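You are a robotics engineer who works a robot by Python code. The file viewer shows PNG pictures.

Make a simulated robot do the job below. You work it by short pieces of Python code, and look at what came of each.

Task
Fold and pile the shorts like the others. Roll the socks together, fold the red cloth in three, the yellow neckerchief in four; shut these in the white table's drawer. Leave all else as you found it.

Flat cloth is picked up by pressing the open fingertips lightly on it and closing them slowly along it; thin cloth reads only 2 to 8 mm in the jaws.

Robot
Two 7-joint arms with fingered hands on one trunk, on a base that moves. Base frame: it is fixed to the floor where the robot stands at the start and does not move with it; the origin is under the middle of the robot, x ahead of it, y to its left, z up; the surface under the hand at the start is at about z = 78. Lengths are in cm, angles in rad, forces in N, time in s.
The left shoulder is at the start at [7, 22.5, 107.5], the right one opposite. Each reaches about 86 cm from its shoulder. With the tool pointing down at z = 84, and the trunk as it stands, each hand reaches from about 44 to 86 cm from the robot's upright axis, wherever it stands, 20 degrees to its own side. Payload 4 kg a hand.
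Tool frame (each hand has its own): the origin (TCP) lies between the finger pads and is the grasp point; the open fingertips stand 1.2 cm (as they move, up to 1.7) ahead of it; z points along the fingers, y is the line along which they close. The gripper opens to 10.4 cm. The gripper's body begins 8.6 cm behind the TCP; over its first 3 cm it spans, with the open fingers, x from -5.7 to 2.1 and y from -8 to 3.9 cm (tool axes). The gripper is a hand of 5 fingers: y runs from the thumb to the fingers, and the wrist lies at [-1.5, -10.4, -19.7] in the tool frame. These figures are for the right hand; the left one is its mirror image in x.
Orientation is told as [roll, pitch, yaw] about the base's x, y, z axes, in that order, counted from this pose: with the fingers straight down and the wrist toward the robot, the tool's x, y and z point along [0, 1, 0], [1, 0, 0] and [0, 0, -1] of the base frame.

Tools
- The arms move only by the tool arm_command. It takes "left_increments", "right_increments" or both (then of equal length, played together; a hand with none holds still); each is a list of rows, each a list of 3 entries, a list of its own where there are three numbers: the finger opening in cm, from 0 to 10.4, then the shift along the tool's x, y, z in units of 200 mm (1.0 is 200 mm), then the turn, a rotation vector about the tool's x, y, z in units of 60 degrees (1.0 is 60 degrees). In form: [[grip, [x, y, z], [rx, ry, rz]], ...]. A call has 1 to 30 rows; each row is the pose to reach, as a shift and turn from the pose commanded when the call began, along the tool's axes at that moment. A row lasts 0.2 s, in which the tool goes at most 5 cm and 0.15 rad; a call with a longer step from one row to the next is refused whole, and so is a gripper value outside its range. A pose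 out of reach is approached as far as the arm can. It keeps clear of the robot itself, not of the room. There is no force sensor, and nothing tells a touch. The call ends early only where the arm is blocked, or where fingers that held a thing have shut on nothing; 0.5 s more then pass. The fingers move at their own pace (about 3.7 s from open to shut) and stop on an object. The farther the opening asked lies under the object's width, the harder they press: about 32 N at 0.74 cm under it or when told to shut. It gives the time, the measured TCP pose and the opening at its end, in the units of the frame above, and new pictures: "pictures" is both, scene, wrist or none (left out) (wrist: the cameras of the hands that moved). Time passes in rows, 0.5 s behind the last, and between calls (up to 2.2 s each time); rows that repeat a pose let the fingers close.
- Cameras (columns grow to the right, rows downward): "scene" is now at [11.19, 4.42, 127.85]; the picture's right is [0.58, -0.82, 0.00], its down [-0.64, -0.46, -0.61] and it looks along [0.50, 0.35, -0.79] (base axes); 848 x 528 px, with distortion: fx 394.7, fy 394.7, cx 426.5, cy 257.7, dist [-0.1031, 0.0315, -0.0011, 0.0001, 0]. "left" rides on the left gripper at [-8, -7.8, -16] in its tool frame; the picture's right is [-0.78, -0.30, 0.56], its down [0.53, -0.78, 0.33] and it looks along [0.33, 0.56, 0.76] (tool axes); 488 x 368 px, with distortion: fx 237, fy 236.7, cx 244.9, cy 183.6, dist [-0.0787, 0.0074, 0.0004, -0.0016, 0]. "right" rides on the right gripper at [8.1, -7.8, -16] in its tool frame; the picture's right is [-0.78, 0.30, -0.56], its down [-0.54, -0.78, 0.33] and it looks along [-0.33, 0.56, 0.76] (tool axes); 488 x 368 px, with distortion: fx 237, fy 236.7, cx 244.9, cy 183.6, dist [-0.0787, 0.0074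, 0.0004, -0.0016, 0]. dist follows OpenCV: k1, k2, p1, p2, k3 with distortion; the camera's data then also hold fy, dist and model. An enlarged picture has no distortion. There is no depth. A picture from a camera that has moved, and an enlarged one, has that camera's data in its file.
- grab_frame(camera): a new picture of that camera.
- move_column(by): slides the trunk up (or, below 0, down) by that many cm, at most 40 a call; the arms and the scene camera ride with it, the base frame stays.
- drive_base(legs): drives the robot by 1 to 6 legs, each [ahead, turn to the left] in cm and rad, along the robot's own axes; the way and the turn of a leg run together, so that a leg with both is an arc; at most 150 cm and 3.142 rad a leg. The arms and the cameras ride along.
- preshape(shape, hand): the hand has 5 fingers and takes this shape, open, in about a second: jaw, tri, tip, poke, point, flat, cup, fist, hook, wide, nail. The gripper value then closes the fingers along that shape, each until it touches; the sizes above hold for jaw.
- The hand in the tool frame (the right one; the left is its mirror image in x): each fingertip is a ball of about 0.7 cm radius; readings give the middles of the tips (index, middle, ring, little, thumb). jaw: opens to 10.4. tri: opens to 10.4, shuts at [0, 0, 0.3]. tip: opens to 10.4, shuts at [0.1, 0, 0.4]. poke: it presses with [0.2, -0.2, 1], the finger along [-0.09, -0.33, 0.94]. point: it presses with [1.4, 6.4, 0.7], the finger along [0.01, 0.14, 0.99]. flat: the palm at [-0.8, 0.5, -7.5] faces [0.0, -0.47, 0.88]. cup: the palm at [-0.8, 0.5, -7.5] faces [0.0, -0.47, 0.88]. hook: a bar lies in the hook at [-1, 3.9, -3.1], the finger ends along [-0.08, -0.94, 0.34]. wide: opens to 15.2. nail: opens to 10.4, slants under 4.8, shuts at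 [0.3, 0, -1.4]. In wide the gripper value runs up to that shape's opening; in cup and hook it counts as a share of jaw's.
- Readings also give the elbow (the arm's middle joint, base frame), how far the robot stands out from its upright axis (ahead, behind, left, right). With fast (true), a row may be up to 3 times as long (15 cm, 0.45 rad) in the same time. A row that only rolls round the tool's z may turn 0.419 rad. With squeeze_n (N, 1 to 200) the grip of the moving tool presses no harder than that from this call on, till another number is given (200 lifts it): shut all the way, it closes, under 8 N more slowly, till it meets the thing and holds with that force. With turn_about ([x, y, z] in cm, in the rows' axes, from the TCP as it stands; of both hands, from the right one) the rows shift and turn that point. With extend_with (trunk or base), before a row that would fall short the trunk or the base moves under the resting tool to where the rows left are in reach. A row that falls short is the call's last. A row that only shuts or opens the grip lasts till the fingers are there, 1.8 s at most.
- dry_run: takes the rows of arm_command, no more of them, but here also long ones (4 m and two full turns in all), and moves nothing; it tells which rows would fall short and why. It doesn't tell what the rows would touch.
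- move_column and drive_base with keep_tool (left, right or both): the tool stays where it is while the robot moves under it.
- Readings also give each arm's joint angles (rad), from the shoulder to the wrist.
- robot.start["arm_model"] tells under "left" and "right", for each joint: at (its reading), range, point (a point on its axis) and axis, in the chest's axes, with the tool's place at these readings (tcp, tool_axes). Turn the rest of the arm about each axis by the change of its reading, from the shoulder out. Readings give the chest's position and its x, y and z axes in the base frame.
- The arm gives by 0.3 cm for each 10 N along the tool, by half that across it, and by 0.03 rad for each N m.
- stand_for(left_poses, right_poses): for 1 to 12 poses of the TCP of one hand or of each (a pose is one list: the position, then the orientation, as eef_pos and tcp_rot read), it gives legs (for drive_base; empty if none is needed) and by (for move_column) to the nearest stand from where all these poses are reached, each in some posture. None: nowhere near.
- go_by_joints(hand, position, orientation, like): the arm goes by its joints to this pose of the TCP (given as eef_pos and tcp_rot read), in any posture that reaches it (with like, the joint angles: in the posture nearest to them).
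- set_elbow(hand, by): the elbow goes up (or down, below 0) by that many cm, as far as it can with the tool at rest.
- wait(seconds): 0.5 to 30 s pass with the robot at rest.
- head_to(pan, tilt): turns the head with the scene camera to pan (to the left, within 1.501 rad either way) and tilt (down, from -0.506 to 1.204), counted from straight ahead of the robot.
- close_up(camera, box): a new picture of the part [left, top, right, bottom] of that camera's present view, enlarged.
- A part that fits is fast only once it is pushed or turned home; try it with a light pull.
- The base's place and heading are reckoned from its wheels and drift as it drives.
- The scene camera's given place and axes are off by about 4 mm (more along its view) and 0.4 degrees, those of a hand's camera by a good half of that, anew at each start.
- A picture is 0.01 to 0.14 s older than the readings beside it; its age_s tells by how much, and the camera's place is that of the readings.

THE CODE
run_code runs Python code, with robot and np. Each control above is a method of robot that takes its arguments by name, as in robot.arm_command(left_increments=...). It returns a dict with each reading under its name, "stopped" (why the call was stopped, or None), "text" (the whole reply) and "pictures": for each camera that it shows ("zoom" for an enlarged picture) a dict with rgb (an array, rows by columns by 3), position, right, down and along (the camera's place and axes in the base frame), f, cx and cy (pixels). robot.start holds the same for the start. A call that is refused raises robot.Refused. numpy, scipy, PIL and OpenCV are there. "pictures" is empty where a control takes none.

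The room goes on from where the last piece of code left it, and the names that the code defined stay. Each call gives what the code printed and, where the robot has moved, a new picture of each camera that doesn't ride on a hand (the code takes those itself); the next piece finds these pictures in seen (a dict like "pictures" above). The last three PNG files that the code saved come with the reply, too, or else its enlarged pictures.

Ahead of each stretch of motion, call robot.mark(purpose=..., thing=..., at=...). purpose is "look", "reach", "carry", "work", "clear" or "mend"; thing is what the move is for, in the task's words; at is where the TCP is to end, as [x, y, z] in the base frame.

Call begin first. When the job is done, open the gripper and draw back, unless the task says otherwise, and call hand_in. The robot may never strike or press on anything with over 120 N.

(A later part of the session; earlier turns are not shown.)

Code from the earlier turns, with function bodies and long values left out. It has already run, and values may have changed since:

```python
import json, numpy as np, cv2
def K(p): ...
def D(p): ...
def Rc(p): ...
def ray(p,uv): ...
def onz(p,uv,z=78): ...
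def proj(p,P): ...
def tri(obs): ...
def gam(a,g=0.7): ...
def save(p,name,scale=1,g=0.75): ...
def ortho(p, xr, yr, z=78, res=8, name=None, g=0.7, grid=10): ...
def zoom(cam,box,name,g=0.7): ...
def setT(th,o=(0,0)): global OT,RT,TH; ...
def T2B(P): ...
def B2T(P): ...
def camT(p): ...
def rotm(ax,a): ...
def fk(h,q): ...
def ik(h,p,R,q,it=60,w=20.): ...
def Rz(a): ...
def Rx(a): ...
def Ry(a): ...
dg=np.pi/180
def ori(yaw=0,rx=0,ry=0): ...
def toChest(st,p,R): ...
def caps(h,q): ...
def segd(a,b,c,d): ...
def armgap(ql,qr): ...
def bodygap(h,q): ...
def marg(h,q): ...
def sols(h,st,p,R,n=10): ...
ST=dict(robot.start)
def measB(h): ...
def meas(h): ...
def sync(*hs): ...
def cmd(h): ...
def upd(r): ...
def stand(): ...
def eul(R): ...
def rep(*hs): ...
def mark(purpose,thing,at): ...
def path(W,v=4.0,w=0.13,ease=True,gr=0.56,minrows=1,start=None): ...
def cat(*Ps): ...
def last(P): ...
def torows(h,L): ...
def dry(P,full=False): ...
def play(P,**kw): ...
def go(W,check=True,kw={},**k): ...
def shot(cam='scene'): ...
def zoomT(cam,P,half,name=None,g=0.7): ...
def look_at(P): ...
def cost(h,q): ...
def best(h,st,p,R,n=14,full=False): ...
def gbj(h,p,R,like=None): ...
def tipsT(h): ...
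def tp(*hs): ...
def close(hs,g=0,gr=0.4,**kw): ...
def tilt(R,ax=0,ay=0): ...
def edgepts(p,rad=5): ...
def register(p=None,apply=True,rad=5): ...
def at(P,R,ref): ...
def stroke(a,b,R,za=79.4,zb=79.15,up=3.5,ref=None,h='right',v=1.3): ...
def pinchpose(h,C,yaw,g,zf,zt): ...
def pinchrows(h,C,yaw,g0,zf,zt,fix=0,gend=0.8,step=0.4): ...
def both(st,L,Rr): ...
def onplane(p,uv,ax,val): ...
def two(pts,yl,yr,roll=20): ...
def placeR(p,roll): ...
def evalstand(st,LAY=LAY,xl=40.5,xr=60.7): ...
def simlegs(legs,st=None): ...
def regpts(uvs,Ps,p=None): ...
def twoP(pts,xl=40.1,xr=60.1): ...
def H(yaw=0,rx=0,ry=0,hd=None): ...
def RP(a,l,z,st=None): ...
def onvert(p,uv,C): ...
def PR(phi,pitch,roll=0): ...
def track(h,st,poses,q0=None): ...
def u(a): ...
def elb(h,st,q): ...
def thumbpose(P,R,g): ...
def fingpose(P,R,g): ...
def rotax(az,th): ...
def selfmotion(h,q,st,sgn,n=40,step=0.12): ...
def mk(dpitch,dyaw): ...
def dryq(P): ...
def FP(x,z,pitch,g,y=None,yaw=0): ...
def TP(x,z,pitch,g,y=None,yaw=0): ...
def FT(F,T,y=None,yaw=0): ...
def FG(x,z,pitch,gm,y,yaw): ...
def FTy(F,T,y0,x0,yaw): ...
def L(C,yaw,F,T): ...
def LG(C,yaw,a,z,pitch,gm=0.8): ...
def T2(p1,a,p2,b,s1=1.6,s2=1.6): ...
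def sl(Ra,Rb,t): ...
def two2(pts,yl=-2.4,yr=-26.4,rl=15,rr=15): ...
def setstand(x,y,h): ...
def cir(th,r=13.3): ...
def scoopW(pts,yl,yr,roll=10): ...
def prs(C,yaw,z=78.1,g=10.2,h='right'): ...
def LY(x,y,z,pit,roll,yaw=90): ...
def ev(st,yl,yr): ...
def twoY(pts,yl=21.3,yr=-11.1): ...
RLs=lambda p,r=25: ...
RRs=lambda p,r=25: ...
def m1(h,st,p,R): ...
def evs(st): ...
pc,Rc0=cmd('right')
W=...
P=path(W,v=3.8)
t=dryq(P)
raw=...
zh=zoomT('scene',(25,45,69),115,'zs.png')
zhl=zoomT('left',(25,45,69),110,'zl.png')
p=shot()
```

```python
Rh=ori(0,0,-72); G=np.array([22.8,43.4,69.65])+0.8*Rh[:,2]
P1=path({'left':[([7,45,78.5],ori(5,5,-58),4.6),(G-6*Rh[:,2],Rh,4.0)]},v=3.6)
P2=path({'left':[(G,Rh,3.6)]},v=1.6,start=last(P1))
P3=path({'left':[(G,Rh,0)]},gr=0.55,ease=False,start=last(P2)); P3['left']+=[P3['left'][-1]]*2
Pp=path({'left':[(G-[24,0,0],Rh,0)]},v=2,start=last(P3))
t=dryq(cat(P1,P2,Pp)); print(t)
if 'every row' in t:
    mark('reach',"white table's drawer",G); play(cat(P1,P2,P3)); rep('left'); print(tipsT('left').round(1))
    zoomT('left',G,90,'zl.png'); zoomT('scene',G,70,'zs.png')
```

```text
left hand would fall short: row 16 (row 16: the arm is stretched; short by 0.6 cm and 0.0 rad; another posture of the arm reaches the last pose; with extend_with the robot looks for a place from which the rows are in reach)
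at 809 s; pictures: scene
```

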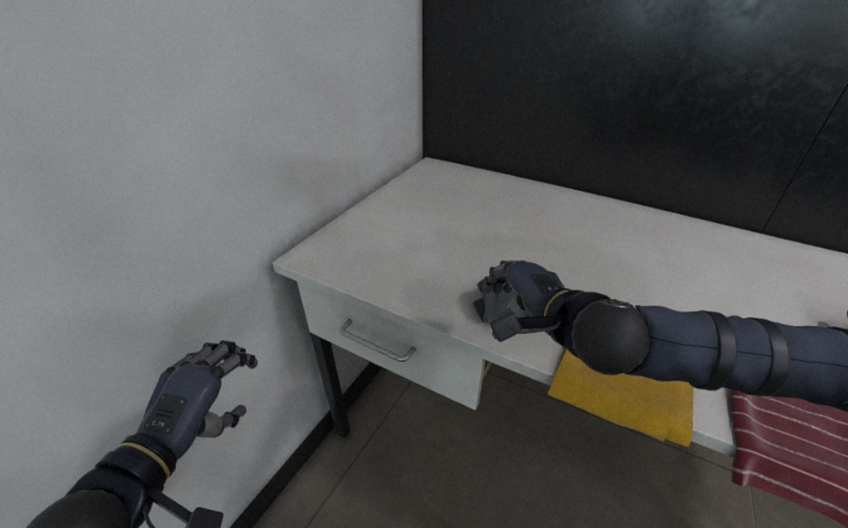

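```python
mark('reach',"white table's drawer",G)
upd(robot.move_column(by=-5)); sync()
Rh=ori(0,0,-68); G=np.array([22.8,43.2,69.65])+0.8*Rh[:,2]
P1=path({'left':[([8,45,76],ori(5,5,-56),4.4),(G-6*Rh[:,2],Rh,3.8)]},v=3.6)
P2=path({'left':[(G,Rh,3.4)]},v=1.6,start=last(P1))
P3=path({'left':[(G,Rh,0)]},gr=0.55,ease=False,start=last(P2)); P3['left']+=[P3['left'][-1]]*2
Pp=path({'left':[(G-[24,0,0],Rh,0)]},v=2,start=last(P3))
t=dryq(cat(P1,P2,Pp)); print(t)
if 'every row' in t:
    play(cat(P1,P2,P3)); rep(); print(tipsT('left').round(1))
    zoomT('left',G,90,'zl.png'); zoomT('scene',G,70,'zs.png')
```

```text
every row is in reach
left at [23.61 43.09 68.94] yaw,rx,ry [ -0.3   0.  -68. ] err [ 0.07 -0.11 -0.41] 0.005 gap 0.27 q [0.72, 0.15, -1.07, 0.81, 0.47, 0.64, 0.26]
right at [23.59 19.89 84.89] yaw,rx,ry [ 34.   26.3 -13.5] err [ 0.11  0.05 -0.19] 0.001 gap 5.62 q [1.1, 1.22, -1.27, 2.36, 0.29, -1.12, 1.58]
stand (np.float64(-30.1), np.float64(-0.24), np.float64(43.79), np.float64(102.9)) t 817.6
[[23.9 42.6 69.2]
 [23.7 44.1 69.1]
 [23.9 45.8 69.3]
 [22.9 47.4 70.4]
 [23.4 43.1 68.5]]
at 818 s; pictures: scene, zl.png, zs.png
```

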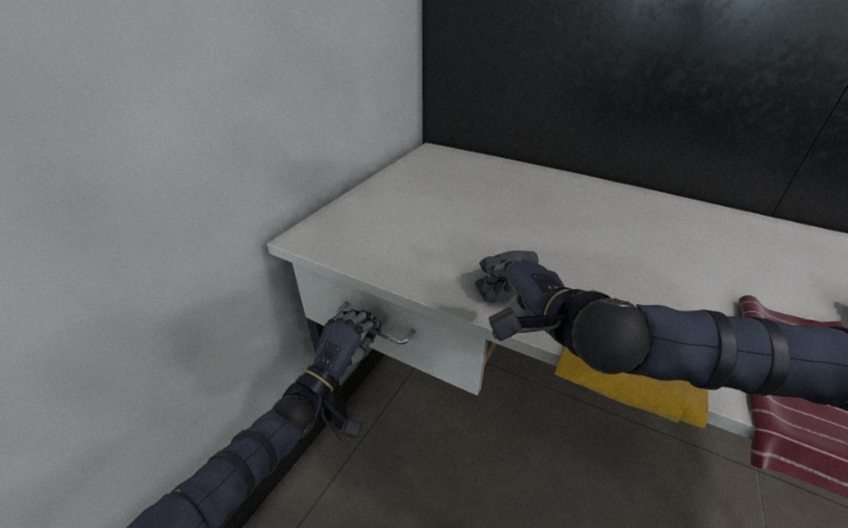

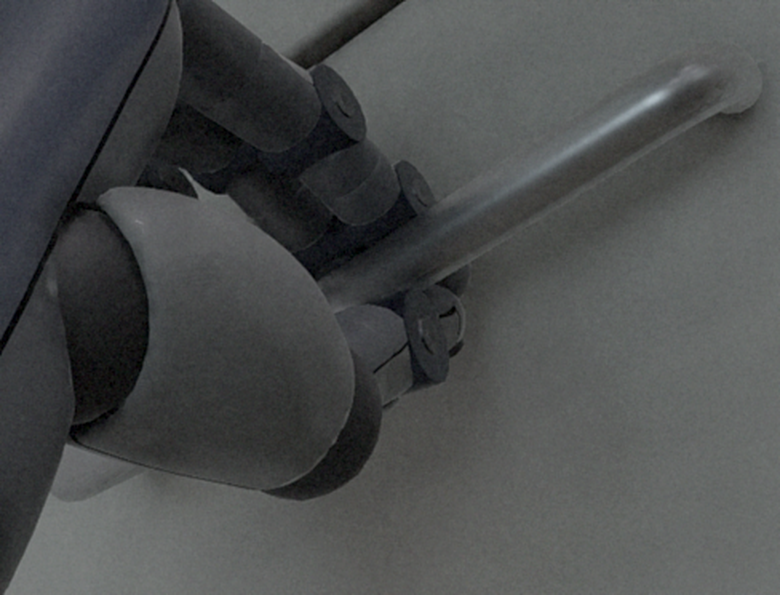

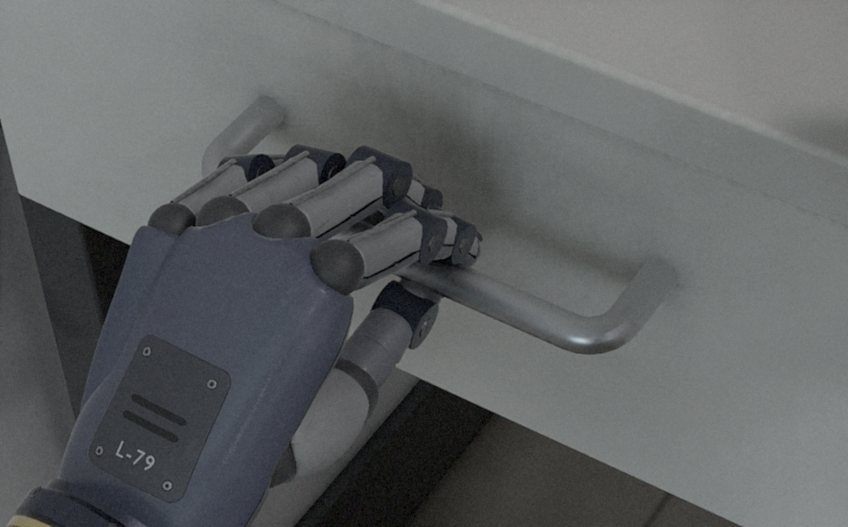

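```python
G2=G+[0,0,-0.25]
Pp=path({'left':[(G2-[3,0,0],Rh,0),(G2-[25,0,0],Rh,0)]},v=1.8)
mark('work',"white table's drawer",G2-[25,0,0])
try: play(Pp)
except RuntimeError as e: print(e)
rep('left')
zs=zoomT('scene',(14,42,68),170,'zs.png'); save(shot('right'),'r.png',1.6)
```

```text
left at [-0.8  42.91 68.91] yaw,rx,ry [ -0.5  -0.4 -68.1] err [ 0.66 -0.29 -0.19] 0.012 gap 0.08 q [0.22, 0.78, -0.89, 1.63, 0.56, 0.64, 0.12]
stand (np.float64(-30.03), np.float64(-0.29), np.float64(43.79), np.float64(102.95)) t 821.2
at 821 s; pictures: scene, zs.png, r.png
```

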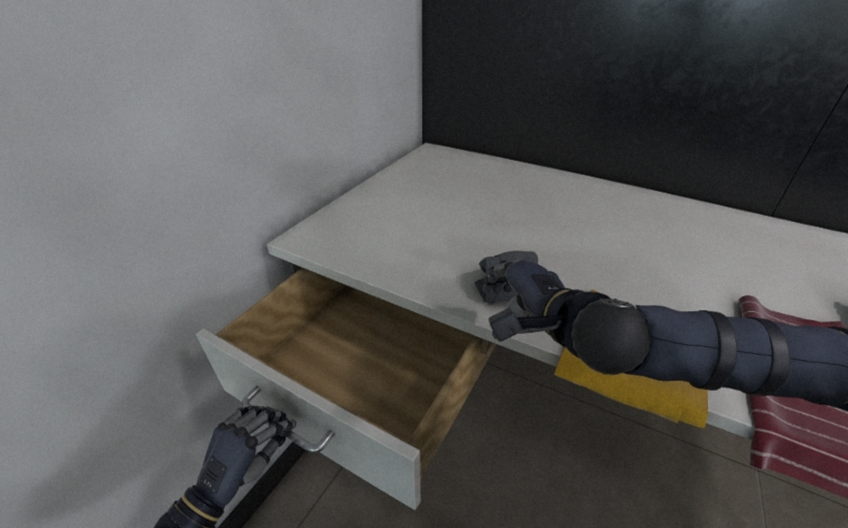

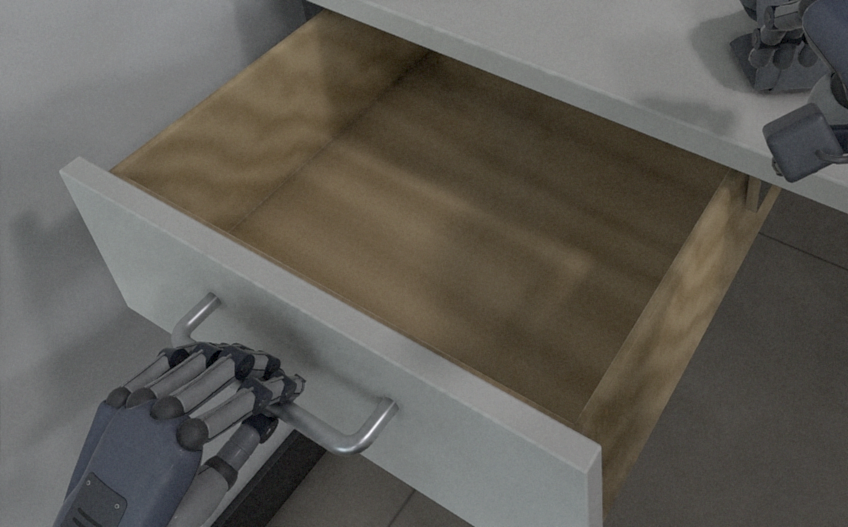

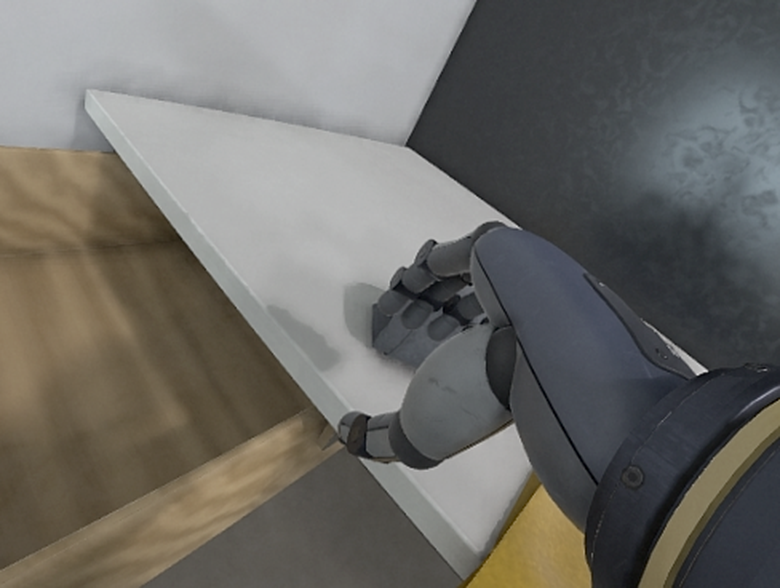

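```python
mark('work',"white table's drawer",G2-[38,0,0])
d=25
for step in (1.2,2,2,2,2,2,2):
    d+=step
    try: play(path({'left':[(G2-[d,0,0],Rh,0)]},v=1.0,ease=False))
    except RuntimeError as e: print(e); break
    e=meas('left')[0]-cmd('left')[0]; print(d,e.round(2),ST['left_finger_gap'])
    if e[0]>1.15 or ST['left_finger_gap']>0.6: break
rep('left')
zs=zoomT('scene',(10,42,68),190,'zs.png'); save(shot('right'),'r.png',1.6)
```

```text
26.2 [ 0.65 -0.29 -0.2 ] 0.08
28.2 [ 0.63 -0.31 -0.2 ] 0.08
30.2 [ 0.68 -0.32 -0.2 ] 0.08
32.2 [ 0.65 -0.34 -0.2 ] 0.08
34.2 [ 0.67 -0.35 -0.2 ] 0.08
36.2 [ 0.69 -0.37 -0.2 ] 0.08
38.2 [ 0.65 -0.36 -0.19] 0.08
left at [-14.01  42.84  68.91] yaw,rx,ry [ -0.5  -0.3 -68.1] err [ 0.65 -0.36 -0.19] 0.011 gap 0.08 q [-0.09, 1.07, -0.8, 1.77, 0.61, 0.89, 0.09]
stand (np.float64(-30.06), np.float64(-0.33), np.float64(43.78), np.float64(102.95)) t 827.4
at 827 s; pictures: scene, zs.png, r.png
```

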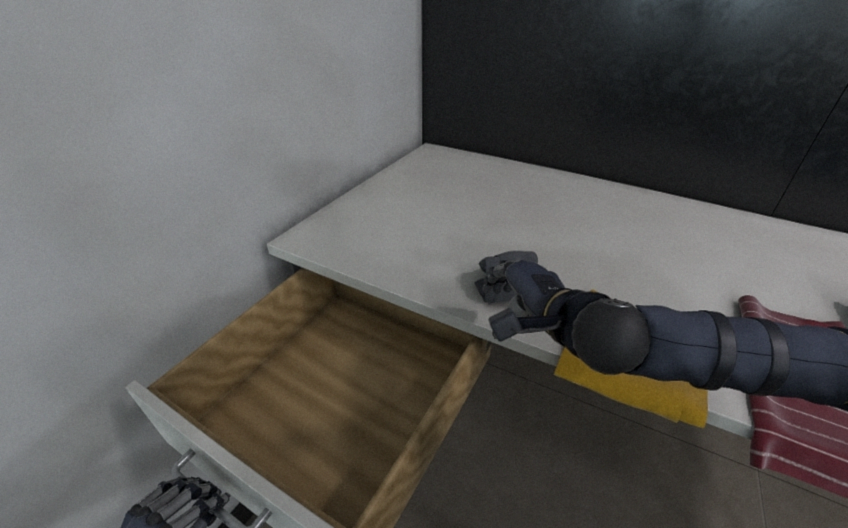

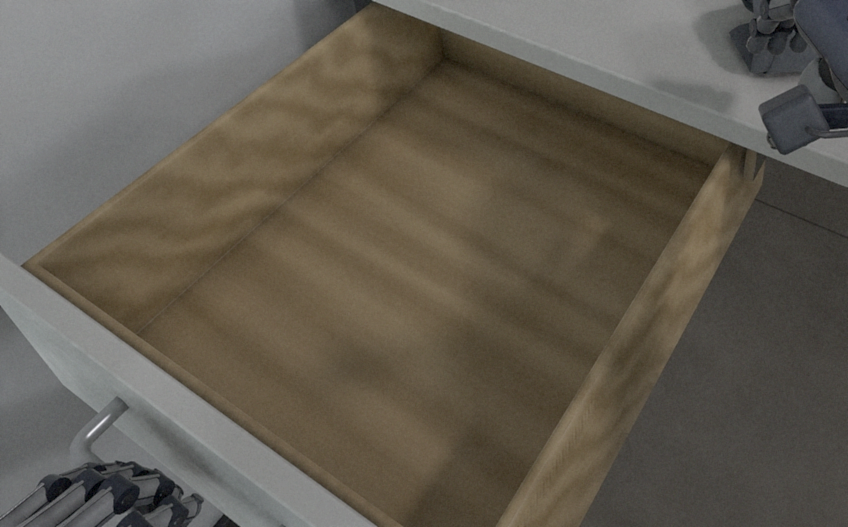

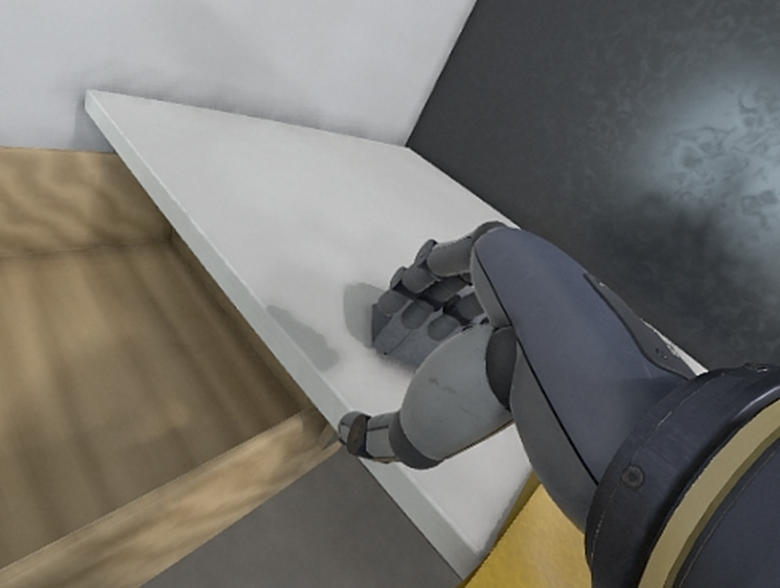

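```python
r1=shot('right'); zd=zs
X,e=T2(zd,(444,58),r1,(172,240),1,1.6); print('back-left floor',X,e)
zf=X[2]
for z_ in (zf,60.5): print(z_,onz(zd,[(444,58),(137,333),(715,168),(290,195)],z_).round(1).tolist())
print('left wall top',onplane(zd,[(45,262),(200,140),(375,8)],1,X[1]).tolist())
for z_ in (72,73,74): print(z_,'tops',onz(zd,[(45,262),(200,140),(730,143),(497,525),(600,365),(610,372),(385,525),(200,385)],z_).round(1).tolist())
print('right wall top tri',T2(zd,(730,143),r1,(312,407),1,1.6))
p=shot(); ortho(p,(-15,45),(15,75),zf,12,'o.png',grid=5);
print(ST['left_elbow'],B2T(ST['left_elbow']),ST['stands out'])
```

```text
back-left floor [35.95 65.09 59.33] [0.02, 0.02]
59.33 [[36.0, 65.1, 59.3], [-5.5, 64.6, 59.3], [36.4, 28.5, 59.3], [11.7, 64.9, 59.3]]
60.5 [[35.0, 64.1, 60.5], [-5.8, 63.6, 60.5], [35.4, 28.1, 60.5], [11.1, 63.9, 60.5]]
left wall top [[-7.89, 65.09, 72.11], [5.94, 65.09, 72.65], [27.52, 65.09, 72.83]]
72 tops [[-7.9, 65.2, 72.0], [6.2, 65.8, 72.0], [29.1, 24.5, 72.0], [-5.2, 24.2, 72.0], [6.1, 24.0, 72.0], [6.0, 23.2, 72.0], [-8.4, 29.9, 72.0], [-8.3, 46.6, 72.0]]
73 tops [[-8.1, 64.1, 73.0], [5.8, 64.7, 73.0], [28.2, 24.2, 73.0], [-5.4, 23.9, 73.0], [5.6, 23.7, 73.0], [5.5, 22.9, 73.0], [-8.6, 29.5, 73.0], [-8.5, 45.9, 73.0]]
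74 tops [[-8.3, 63.1, 74.0], [5.3, 63.6, 74.0], [27.4, 23.9, 74.0], [-5.7, 23.6, 74.0], [5.2, 23.4, 74.0], [5.1, 22.6, 74.0], [-8.8, 29.1, 74.0], [-8.7, 45.1, 74.0]]
right wall top tri (array([23.65, 22.46, 77.98]), [0.18, 0.18])
[-54.9, 38.9, 85.8] [-60.38876444  41.11243086  85.8       ] [58.0, 27.0, 58.0, 60.0]
at 827 s; pictures: o.png
```

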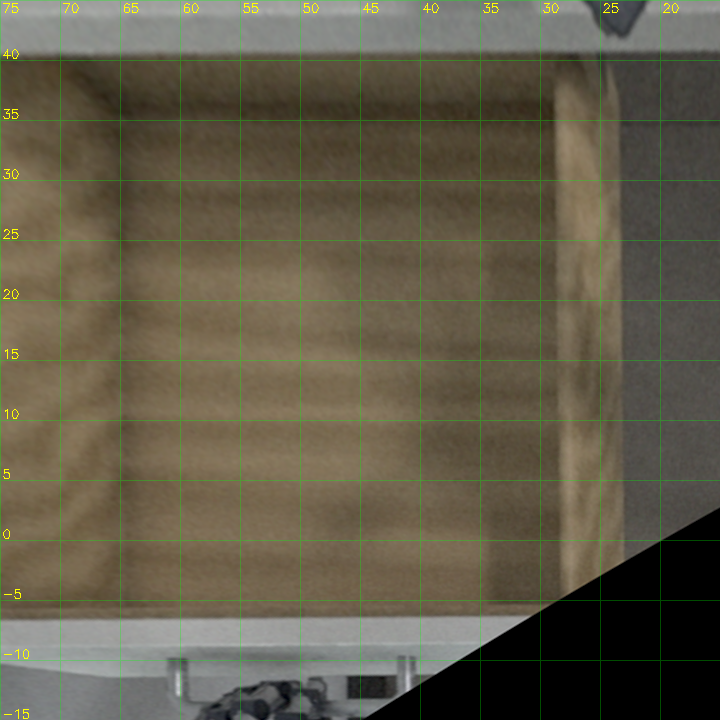

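```python
Rg=ori(0,0,-84)
W={'right':[([32,8,89],ori(20,18,-15),5.8),([33,-12,89],ori(5,8,-22),6),([27,-25,87],ori(0,0,-45),6.2),([18,-25.5,83],ori(0,0,-70),6.6),([17,-25.3,77],Rg,7)]}
P=path(W,v=3.8); t=dryq(P); print(t)
tr=track('right',stand(),[(p,R) for p,R,g in P['right']],ST['right_joint angles']); print([ (np.round(q,2).tolist(),round(float(e),2)) for q,e in tr[::3]+tr[-1:]])
print([round(float(bodygap('right',q)),1) for q,e in tr[::3]])
# rest of the carry, by model
W2={'right':[([24.5,-25.3,77.5],Rg,0),([26,-25,90],ori(0,0,-65),0),([33,-22,108],ori(0,0,-45),0),([32,0,110],PR(35,-40),0),([20,30,109],PR(70,-35),0),([15.5,52,105],PR(88,-35),0),([15.5,62,91],PR(90,-35),0),([15.5,48,78],PR(90,-20),0),([15.5,34,63],PR(90,0),0)]}
P2=path(W2,start=last(P))
for zc in (103,110):
    st=(*stand()[:3],zc)
    tr2=track('right',st,[(p,R) for p,R,g in P2['right']],tr[-1][0]); print(zc,[ (np.round(q,2).tolist(),round(float(e),2)) for q,e in tr2[::4]+tr2[-1:]])
```

```text
right hand would fall short: row 15, 16, 17, 18, 19, 20, 21 (row 15: joint 2, 4 at its end (1 is at the shoulder); short by 2.4 cm and 0.122 rad; another posture of the arm reaches the last pose; with extend_with the robot looks for a place from which the rows
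[([1.11, 1.25, -1.26, 2.36, 0.33, -1.12, 1.57], 0.0), ([1.2, 1.46, -1.2, 2.3, 0.61, -1.09, 1.45], 0.0), ([1.19, 1.74, -1.21, 2.37, 0.67, -1.06, 1.48], 0.0), ([1.19, 2.07, -1.31, 2.42, 0.61, -0.91, 1.5], 0.0), ([1.4, 2.47, -1.73, 2.48, 0.05, -0.68, 1.64], 0.36), ([1.28, 2.54, -2.34, 2.48, -1.25, -1.11, 2.46], 1.14), ([1.32, 2.54, -2.54, 2.35, -1.62, -1.27, 2.64], 6.88), ([1.39, 2.54, -2.54, 2.24, -1.72, -1.21, 2.71], 10.49)]
[25.6, 30.2, 30.7, 30.8, 28.4, 24.4, 22.8]
103 [([1.4, 2.54, -2.54, 2.23, -1.72, -1.21, 2.71], 10.42), ([1.49, 2.54, -2.54, 2.2, -1.72, -1.17, 2.7], 9.41), ([1.58, 2.54, -2.54, 2.15, -1.72, -1.13, 2.69], 8.42), ([1.67, 2.54, -2.54, 2.12, -1.72, -1.1, 2.68], 7.51), ([1.42, 2.54, -2.3, 2.47, -1.27, -1.14, 2.38], 0.0), ([0.28, 2.54, -1.34, 2.48, -0.62, -1.42, 2.97], 7.6), ([0.96, 2.54, -0.8, 2.37, 0.82, -0.51, 1.45], 0.01), ([0.58, 2.31, -0.38, 2.28, 0.93, -0.38, 1.38], 0.01), ([0.08, 2.29, 0.18, 2.22, 0.95, -0.35, 1.44], 0.0), ([-0.41, 2.49, 0.63, 1.99, 0.85, -0.28, 1.58], 0.01), ([-1.12, 2.54, 1.32, 1.66, 1.14, -0.34, 0.84], 3.4), ([-1.12, 2.54, 1.12, 1.79, 0.14, -0.36, 1.81], 15.97), ([-1.12, 2.54, 0.9, 1.85, -0.28, -0.36, 2.22], 17.68), ([-1.12, 2.54, 0.73, 1.95, -0.0, -0.36, 1.94], 12.08), ([-1.12, 2.54, 0.55, 2.02, 0.14, -0.36, 1.77], 12.38), ([-1.12, 2.54, 0.53, 2.03, 0.16, -0.36, 1.75], 12.59)]
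110 [([1.48, 2.54, -2.54, 2.13, -1.77, -1.0, 2.79], 14.3), ([1.56, 2.54, -2.54, 2.08, -1.78, -0.97, 2.79], 13.36), ([1.65, 2.54, -2.54, 2.04, -1.79, -0.94, 2.79], 12.44), ([1.72, 2.54, -2.54, 2.0, -1.81, -0.92, 2.79], 11.56), ([1.65, 2.54, -2.54, 2.31, -1.43, -1.1, 2.4], 0.52), ([1.18, 2.54, -1.43, 2.48, -0.08, -0.73, 1.92], 1.01), ([0.97, 2.47, -1.04, 2.47, 0.32, -0.57, 1.79], 0.01), ([0.6, 2.19, -0.55, 2.39, 0.45, -0.47, 1.69], 0.02), ([-0.07, 2.13, 0.19, 2.32, 0.54, -0.49, 1.67], 0.01), ([-0.6, 2.42, 0.68, 2.09, 0.43, -0.41, 1.85], 0.01), ([-1.12, 2.54, 1.15, 1.72, 0.65, -0.25, 1.33], 3.94), ([-1.12, 2.54, 0.97, 1.83, -0.27, -0.37, 2.22], 17.85), ([-1.12, 2.54, 0.79, 1.87, -0.5, -0.37, 2.44], 20.82), ([-1.12, 2.54, 0.59, 1.96, -0.4, -0.37, 2.31], 16.41), ([-1.12, 2.54, 0.41, 2.04, -0.3, -0.37, 2.18], 17.62), ([-1.12, 2.54, 0.4, 2.04, -0.29, -0.37, 2.16], 17.91)]
at 827 s; pictures: scene
```

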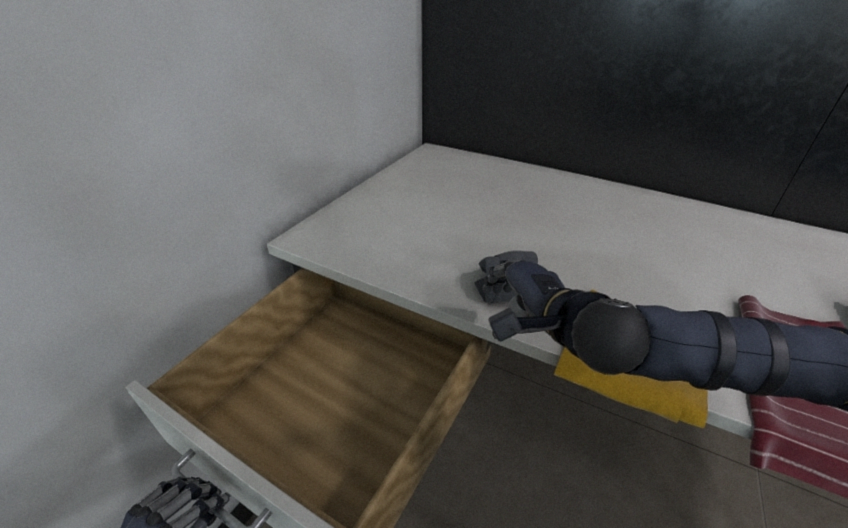

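```python
S=selfmotion('right',ST['right_joint angles'],stand(),-1,n=30); print(elb('right',stand(),np.array(ST['right_joint angles'])))
for s_ in S[2::4]: print(s_)
def showtr(tr,k=4): print([ (np.round(q,1).tolist(),round(float(e),1)) for q,e in tr[::k]+tr[-1:]], 'minmarg',round(min(float(marg('right',q)) for q,e in tr),2),'body',round(min(float(bodygap('right',q)) for q,e in tr),1),'maxerr',round(max(float(e) for q,e in tr),1))
for i in (10,16,22):
    tr=track('right',stand(),[(p,R) for p,R,g in P['right']],S[i][0]); print(i,S[i]); showtr(tr)
    tr2=track('right',stand(),[(p,R) for p,R,g in P2['right']],tr[-1][0]); showtr(tr2,6)
```

```text
[ 20. -25.  98.]
([0.87, 1.18, -1.02, 2.36, 0.3, -1.15, 1.48], [19.0, -25.0, 95.0])
([0.59, 1.08, -0.69, 2.36, 0.31, -1.2, 1.31], [18.0, -25.0, 90.0])
([0.38, 0.89, -0.4, 2.36, 0.31, -1.27, 1.07], [15.0, -23.0, 84.0])
([0.27, 0.62, -0.18, 2.36, 0.28, -1.36, 0.78], [10.0, -19.0, 77.0])
([0.24, 0.31, -0.02, 2.36, 0.23, -1.44, 0.46], [4.0, -13.0, 73.0])
([0.26, 0.01, 0.13, 2.36, 0.15, -1.5, 0.14], [-2.0, -5.0, 72.0])
([0.32, -0.29, 0.29, 2.36, 0.06, -1.54, -0.18], [-7.0, 3.0, 73.0])
10 ([0.38, 0.89, -0.4, 2.36, 0.31, -1.27, 1.07], [15.0, -23.0, 84.0])
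[([0.4, 0.9, -0.4, 2.4, 0.3, -1.3, 1.1], 0.0), ([0.2, 1.2, 0.0, 2.3, 0.6, -1.3, 1.1], 0.0), ([-0.4, 1.0, 0.8, 2.4, 0.6, -1.4, 0.9], 0.0), ([-0.7, 0.4, 1.2, 2.5, 0.6, -1.1, 0.4], 0.4), ([-1.0, -0.2, 1.0, 2.5, 0.8, 0.1, -0.1], 0.0), ([-1.0, -0.2, 0.6, 2.0, 0.5, 1.0, -0.1], 0.0), ([-1.0, -0.2, 0.6, 2.0, 0.5, 1.0, -0.1], 0.0)] minmarg 0.03 body 9.2 maxerr 1.3
[([-1.0, -0.1, 0.6, 2.0, 0.5, 1.0, -0.1], 0.0), ([-0.9, -0.1, 0.7, 2.0, 0.6, 0.9, -0.1], 0.0), ([-0.8, -0.0, 0.7, 2.0, 0.6, 0.8, -0.1], 0.0), ([-0.5, 0.3, 1.5, 2.5, 0.9, -0.9, 0.0], 2.6), ([-0.4, 1.1, 1.4, 2.4, 0.9, -1.5, 0.6], 0.0), ([-0.5, 1.6, 1.1, 2.3, 1.1, -1.0, 0.8], 0.0), ([-0.7, 2.3, 1.1, 2.0, 1.1, -0.6, 1.1], 0.0), ([-1.1, 2.5, 1.2, 1.7, 0.8, -0.2, 1.1], 9.2), ([-1.1, 2.5, 0.9, 1.9, -0.3, -0.4, 2.2], 17.7), ([-1.1, 2.5, 0.6, 2.0, 0.1, -0.4, 1.8], 11.7), ([-1.1, 2.5, 0.5, 2.0, 0.2, -0.4, 1.7], 12.6)] minmarg 0.03 body 7.3 maxerr 19.8
16 ([0.25, 0.47, -0.1, 2.36, 0.26, -1.4, 0.62], [7.0, -16.0, 75.0])
[([0.3, 0.5, -0.1, 2.4, 0.3, -1.4, 0.6], 0.0), ([0.3, 0.6, 0.2, 2.3, 0.5, -1.6, 0.6], 0.0), ([-0.0, 0.7, 0.7, 2.4, 0.5, -1.7, 0.5], 0.0), ([-0.3, 0.3, 1.3, 2.5, 0.7, -1.3, 0.1], 0.4), ([-0.8, -0.4, 1.1, 2.5, 2.0, -0.2, -1.4], 0.0), ([-0.5, -0.4, 1.2, 1.9, 2.8, -1.0, -2.4], 3.1), ([-0.5, -0.4, 1.2, 1.9, 2.8, -1.0, -2.4], 3.1)] minmarg 0.03 body -2.0 maxerr 3.2
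[([-0.5, -0.4, 1.2, 1.9, 2.8, -1.0, -2.4], 3.0), ([-0.5, -0.4, 1.2, 1.9, 2.8, -0.8, -2.4], 1.0), ([-0.4, -0.3, 1.2, 2.0, 2.8, -0.7, -2.5], 0.0), ([-1.1, 0.3, 1.3, 2.5, 2.8, 0.4, -1.7], 3.5), ([-1.1, 0.8, 1.3, 2.5, 2.8, 0.7, -1.6], 11.4), ([-1.1, 1.4, 1.2, 2.4, 2.8, 0.4, -1.3], 11.1), ([-0.3, 2.5, 0.5, 2.0, 2.8, 0.1, -0.4], 2.2), ([-1.0, 2.5, 1.1, 1.7, 2.8, 0.2, -0.8], 21.9), ([-1.1, 2.5, 0.9, 1.8, 2.8, 0.3, -0.9], 17.8), ([-1.1, 2.5, 0.6, 2.0, 2.8, 0.3, -0.9], 11.8), ([-1.1, 2.5, 0.5, 2.0, 2.8, 0.3, -0.9], 12.6)] minmarg 0.03 body -3.4 maxerr 21.9
22 ([0.26, 0.01, 0.13, 2.36, 0.15, -1.5, 0.14], [-2.0, -5.0, 72.0])
[([0.3, 0.0, 0.2, 2.4, 0.2, -1.5, 0.1], 0.0), ([0.4, 0.2, 0.4, 2.3, 0.2, -1.8, 0.1], 0.0), ([0.3, 0.3, 0.7, 2.4, 0.3, -1.9, 0.1], 0.0), ([0.1, 0.2, 1.3, 2.5, 0.6, -1.6, -0.3], 0.4), ([0.2, -0.4, 2.0, 2.5, 1.5, -1.2, -1.1], 0.0), ([0.4, -0.3, 2.3, 2.0, 2.0, -1.5, -1.7], 0.0), ([0.4, -0.3, 2.3, 2.0, 2.0, -1.5, -1.7], 0.0)] minmarg 0.03 body 0.5 maxerr 1.3
[([0.4, -0.3, 2.3, 2.0, 2.0, -1.5, -1.7], 0.0), ([0.5, -0.3, 2.2, 2.0, 1.9, -1.5, -1.7], 0.0), ([0.5, -0.3, 2.1, 2.0, 1.9, -1.4, -1.8], 0.0), ([0.5, 0.3, 1.6, 2.5, 0.8, -1.6, -0.6], 2.6), ([0.6, 0.8, 0.8, 2.4, 0.6, -2.0, 0.1], 0.0), ([0.9, 0.7, 0.2, 2.3, 0.8, -1.8, 0.3], 0.0), ([1.1, 0.3, -0.3, 2.0, 0.7, -1.6, 0.3], 0.0), ([1.2, -0.0, -0.5, 1.3, 0.8, -1.1, -0.1], 0.0), ([1.0, -0.1, -0.6, 1.1, 0.8, -0.8, -0.3], 0.0), ([0.6, 0.3, -0.6, 1.5, 0.7, -1.1, -0.2], 0.0), ([0.6, 0.3, -0.6, 1.6, 0.7, -1.2, -0.2], 0.0)] minmarg 0.03 body 5.5 maxerr 2.6
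at 827 s; pictures: none, as the robot has not moved
```

```python
Cs=np.array([34.2,20.0]); ys=32
pl,_=cmd('left')
pre=L(Cs,ys,(9.6,87.5),(-1.9,85.6))
W={'right':[([27,19,87],PR(38,-22),7),([32,20,88],PR(35,-16),9),(pre[0],pre[1],pre[2])],
   'left':[(pl+[0.3,-0.2,0],Rh,3.2),(pl+[-5,0,2],Rh,3.8),([-17,44,84],ori(10,5,-52),4.5)]}
P=path(W,v=3.2); t=dryq(P); print(t,pre[2])
if 'every row' in t:
    mark('reach','socks',pre[0]); play(P); rep()
    zr=zoomT('right',(39,22,80),110,'zr.png'); zs=zoomT('scene',(39,22,80),70,'zs.png'); ortho(zr,(28,54),(10,36),79.5,22,'o.png',grid=2)
```

```text
every row is in reach 10.205899793666726
left at [-16.96  43.99  83.91] yaw,rx,ry [ 10.    4.6 -52. ] err [ 0.04 -0.01 -0.09] 0.007 gap 4.52 q [-0.23, 1.82, -0.64, 2.43, 1.6, 0.82, -0.35]
right at [37.41 22.04 86.88] yaw,rx,ry [31.5  5.  -7.8] err [-0.02  0.03 -0.09] 0.004 gap 9.71 q [1.36, 0.97, -1.23, 1.74, 0.82, -1.28, 0.99]
stand (np.float64(-30.23), np.float64(-0.3), np.float64(43.78), np.float64(102.94)) t 831.1
at 831 s; pictures: scene, zr.png, zs.png, o.png
```

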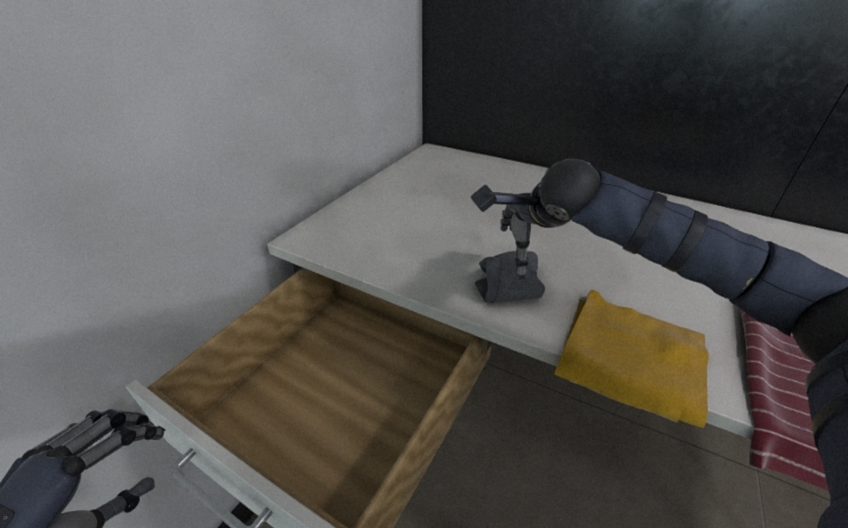

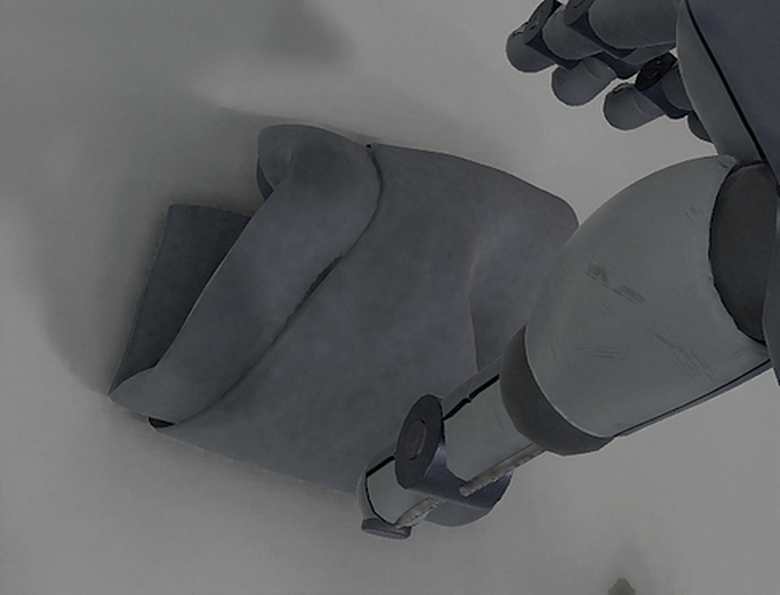

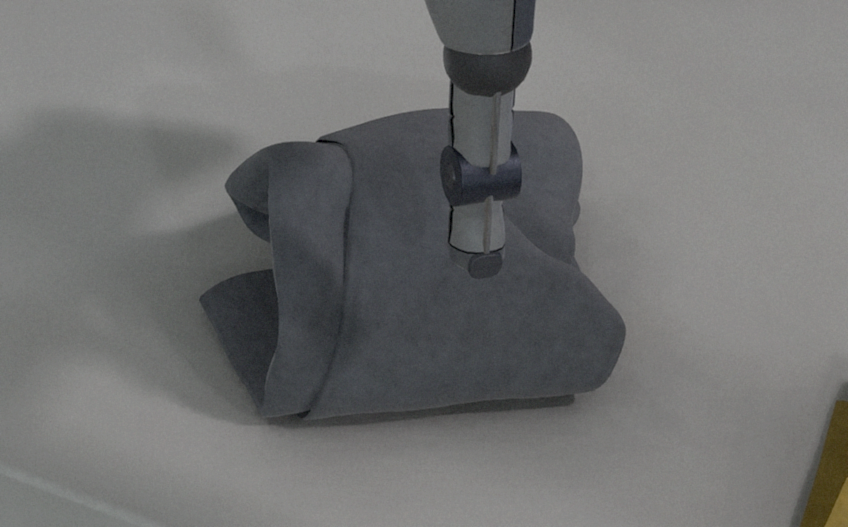

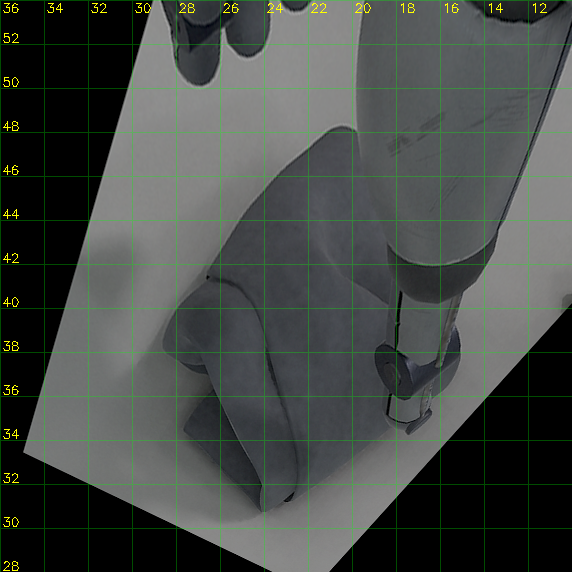

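```python
Cs=np.array([34.1,20.2]); ys=34
P1=path({'right':[L(Cs,ys,(10.0,83.0),(-1.6,80.8)),L(Cs,ys,(10.2,80.2),(-1.5,78.8))]},v=1.6)
P2=path({'right':[L(Cs,ys,(9.9,79.2),(-0.9,78.78)),L(Cs,ys,(6.6,79.2),(3.3,78.78))]},gr=0.45,ease=False,start=last(P1))
P=cat(P1,P2); P['right']+=[P['right'][-1]]*3
t=dryq(P); print(t,max(g for p,R,g in P['right']))
if 'every row' in t:
    mark('reach','socks',P['right'][-1][0]); play(P); rep('right'); print(tipsT('right').round(1))
    zr=zoomT('right',(38,22,81),110,'zr.png'); zs=zoomT('scene',(39,22,81),60,'zs.png')
```

```text
every row is in reach 10.347202578533928
right at [38.16 23.   79.31] yaw,rx,ry [34.   3.7 -6. ] err [-0.02  0.05 -0.1 ] 0.007 gap 1.76 q [1.25, 0.93, -1.28, 1.64, 0.76, -1.13, 0.98]
stand (np.float64(-30.23), np.float64(-0.32), np.float64(43.79), np.float64(103.01)) t 839.1
[[39.1 24.5 79.2]
 [40.1 23.1 79.2]
 [40.7 21.3 79.5]
 [41.5 20.1 80.7]
 [36.8 22.3 78.8]]
at 839 s; pictures: scene, zr.png, zs.png
```

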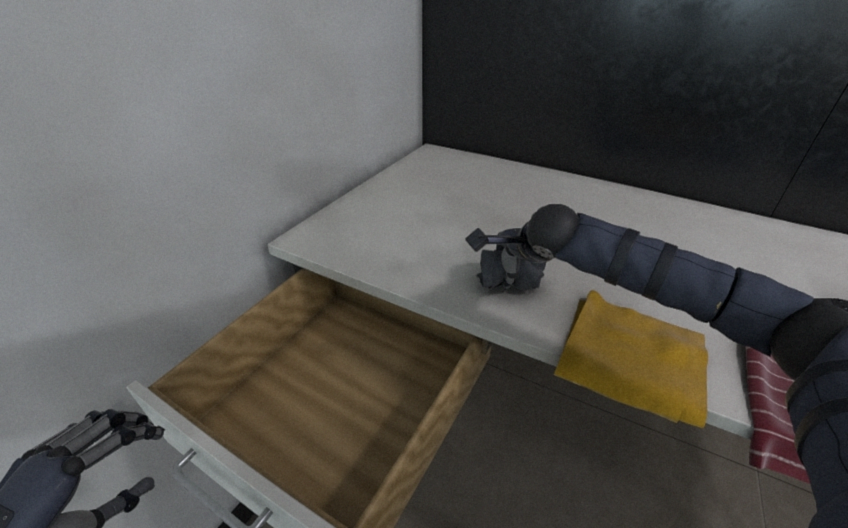

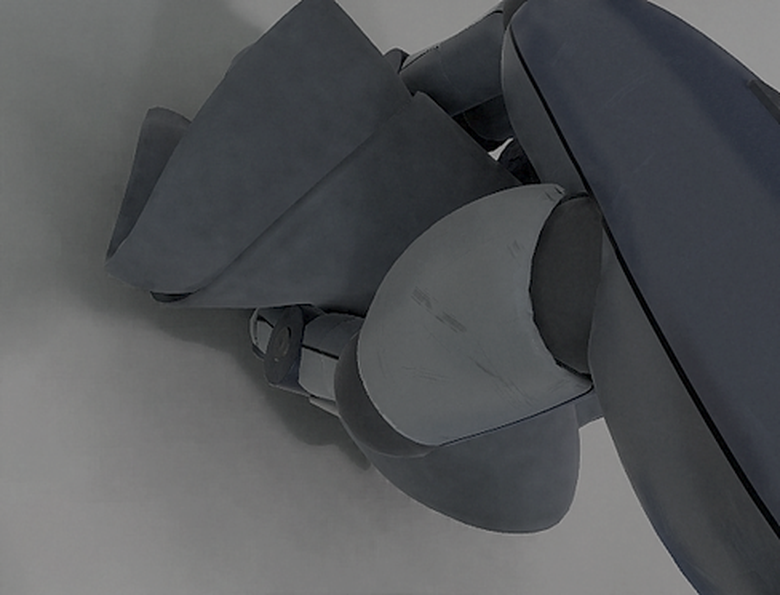

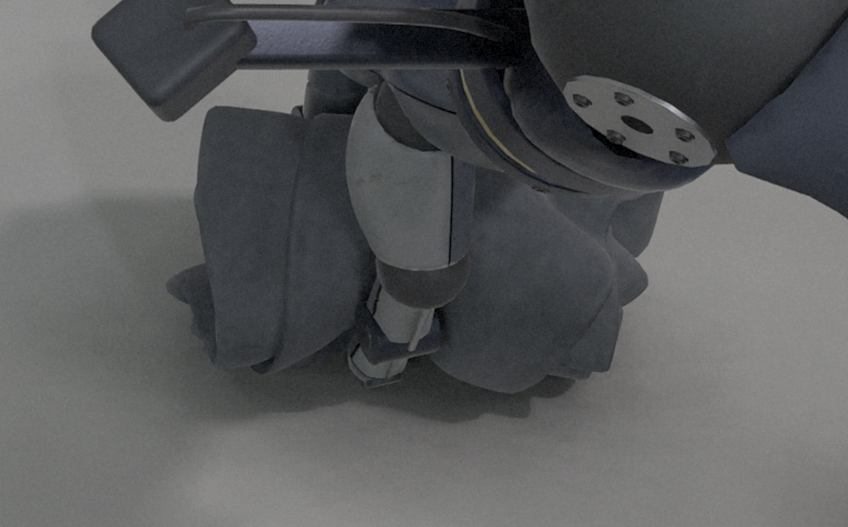

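```python
pc,Rc0=cmd('right')
P1=path({'right':[(pc,Rc0,0.0)]},gr=0.5,ease=False); P1['right']+=[P1['right'][-1]]*2
P2=path({'right':[(pc+[-0.5,0,4],Rc0,0),([31,27,89],PR(24,-10),0),([17.5,33.5,87],PR(10,-12),0)]},v=3,start=last(P1))
P3=path({'right':[([16.5,34,74],PR(8,-12),0),([20.0,34,63.5],PR(8,-13),0)]},v=2.5,start=last(P2))
t=dryq(cat(P1,P2,P3)); print(t)
if 'every row' in t:
    mark('carry','socks',[20,34,63.5]); play(cat(P1,P2)); rep('right'); print(B2T(ST['right_elbow']))
    zr=zoomT('right',cmd('right')[0],120,'zr.png'); zs=zoomT('scene',cmd('right')[0],80,'zs.png'); zoomT('left',cmd('right')[0],70,'zl.png')
```

```text
every row is in reach
right at [17.47 33.49 86.88] yaw,rx,ry [ 10.1   1.9 -11.6] err [-0.03 -0.01 -0.12] 0.007 gap 0.78 q [1.48, 0.36, -1.46, 1.78, 0.68, -1.96, 1.79]
stand (np.float64(-30.25), np.float64(-0.32), np.float64(43.79), np.float64(103.69)) t 843.6
[ 19.80939523   3.1078892  101.2       ]
at 844 s; pictures: scene, zr.png, zs.png, zl.png
```

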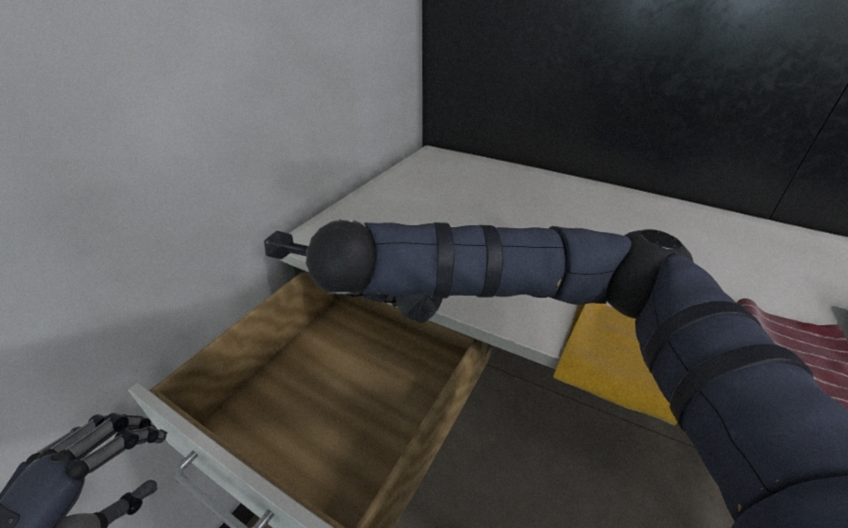

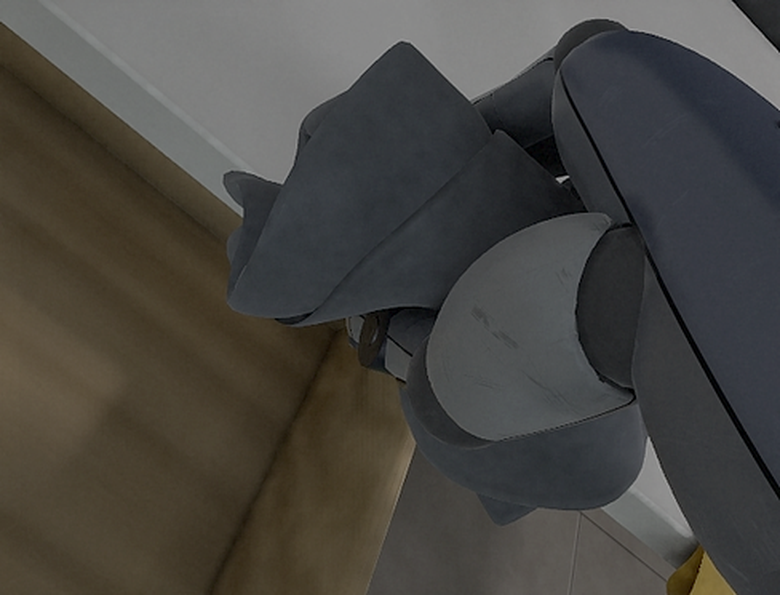

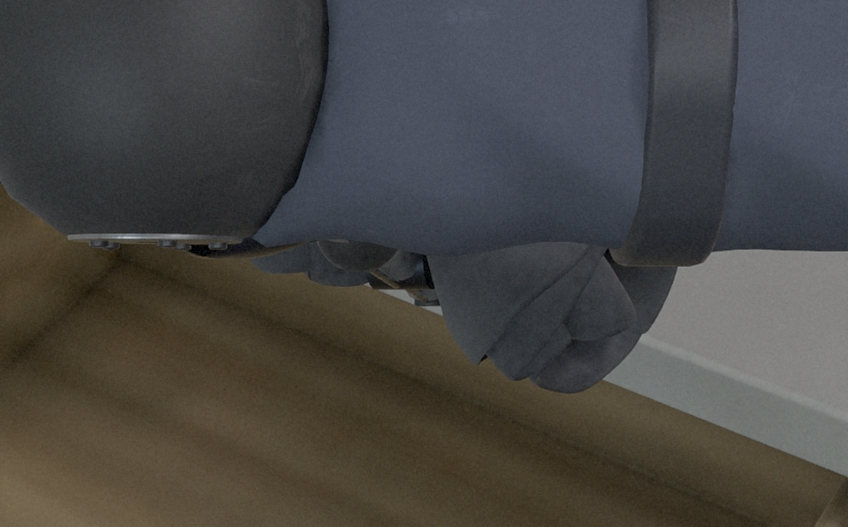

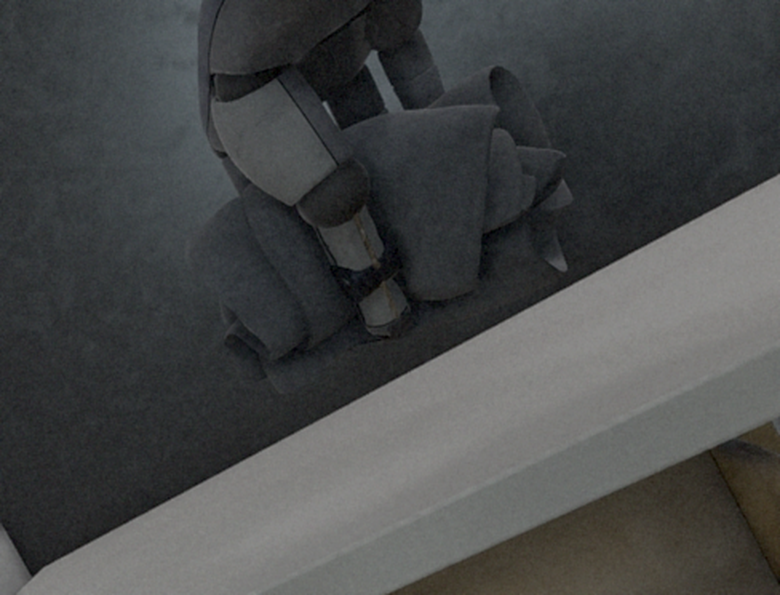

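```python
print('floor from wall joint',onplane(zr,np.array([(338,328),(275,450),(215,590)])/1.6,1,24.0).tolist(),onplane(zr,np.array([(0,65),(200,220)])/1.6,0,35.3).tolist())
P3=path({'right':[([16.5,34,74],PR(12,-12),0),([19.8,34,63.3],PR(12,-13),0)]},v=2.5)
t=dryq(P3); print(t)
if 'every row' in t: play(P3)
rep('right'); print(B2T(ST['right_elbow']),tipsT('right').round(1))
zr2=zoomT('right',cmd('right')[0],120,'zr.png'); r2=shot('right'); save(r2,'r.png',1.6); zs=zoomT('scene',cmd('right')[0],80,'zs.png')
```

```text
floor from wall joint [[36.42, 24.0, 59.07], [26.56, 24.0, 58.63], [17.89, 24.0, 59.93]] [[35.3, 52.12, 59.7], [35.3, 36.56, 60.24]]
every row is in reach
right at [19.73 33.96 63.14] yaw,rx,ry [ 11.8   2.5 -12.5] err [-0.07 -0.04 -0.16] 0.004 gap 0.78 q [1.21, 0.3, -1.82, 1.48, 0.4, -1.53, 2.02]
stand (np.float64(-30.22), np.float64(-0.31), np.float64(43.79), np.float64(103.64)) t 846.4
[17.4324225   3.10870916 91.8       ] [[20.8 34.9 62.9]
 [21.6 33.2 62.9]
 [21.1 31.4 63.3]
 [21.2 29.9 64.5]
 [19.2 33.7 62.8]]
at 847 s; pictures: scene, zr.png, r.png, zs.png
```

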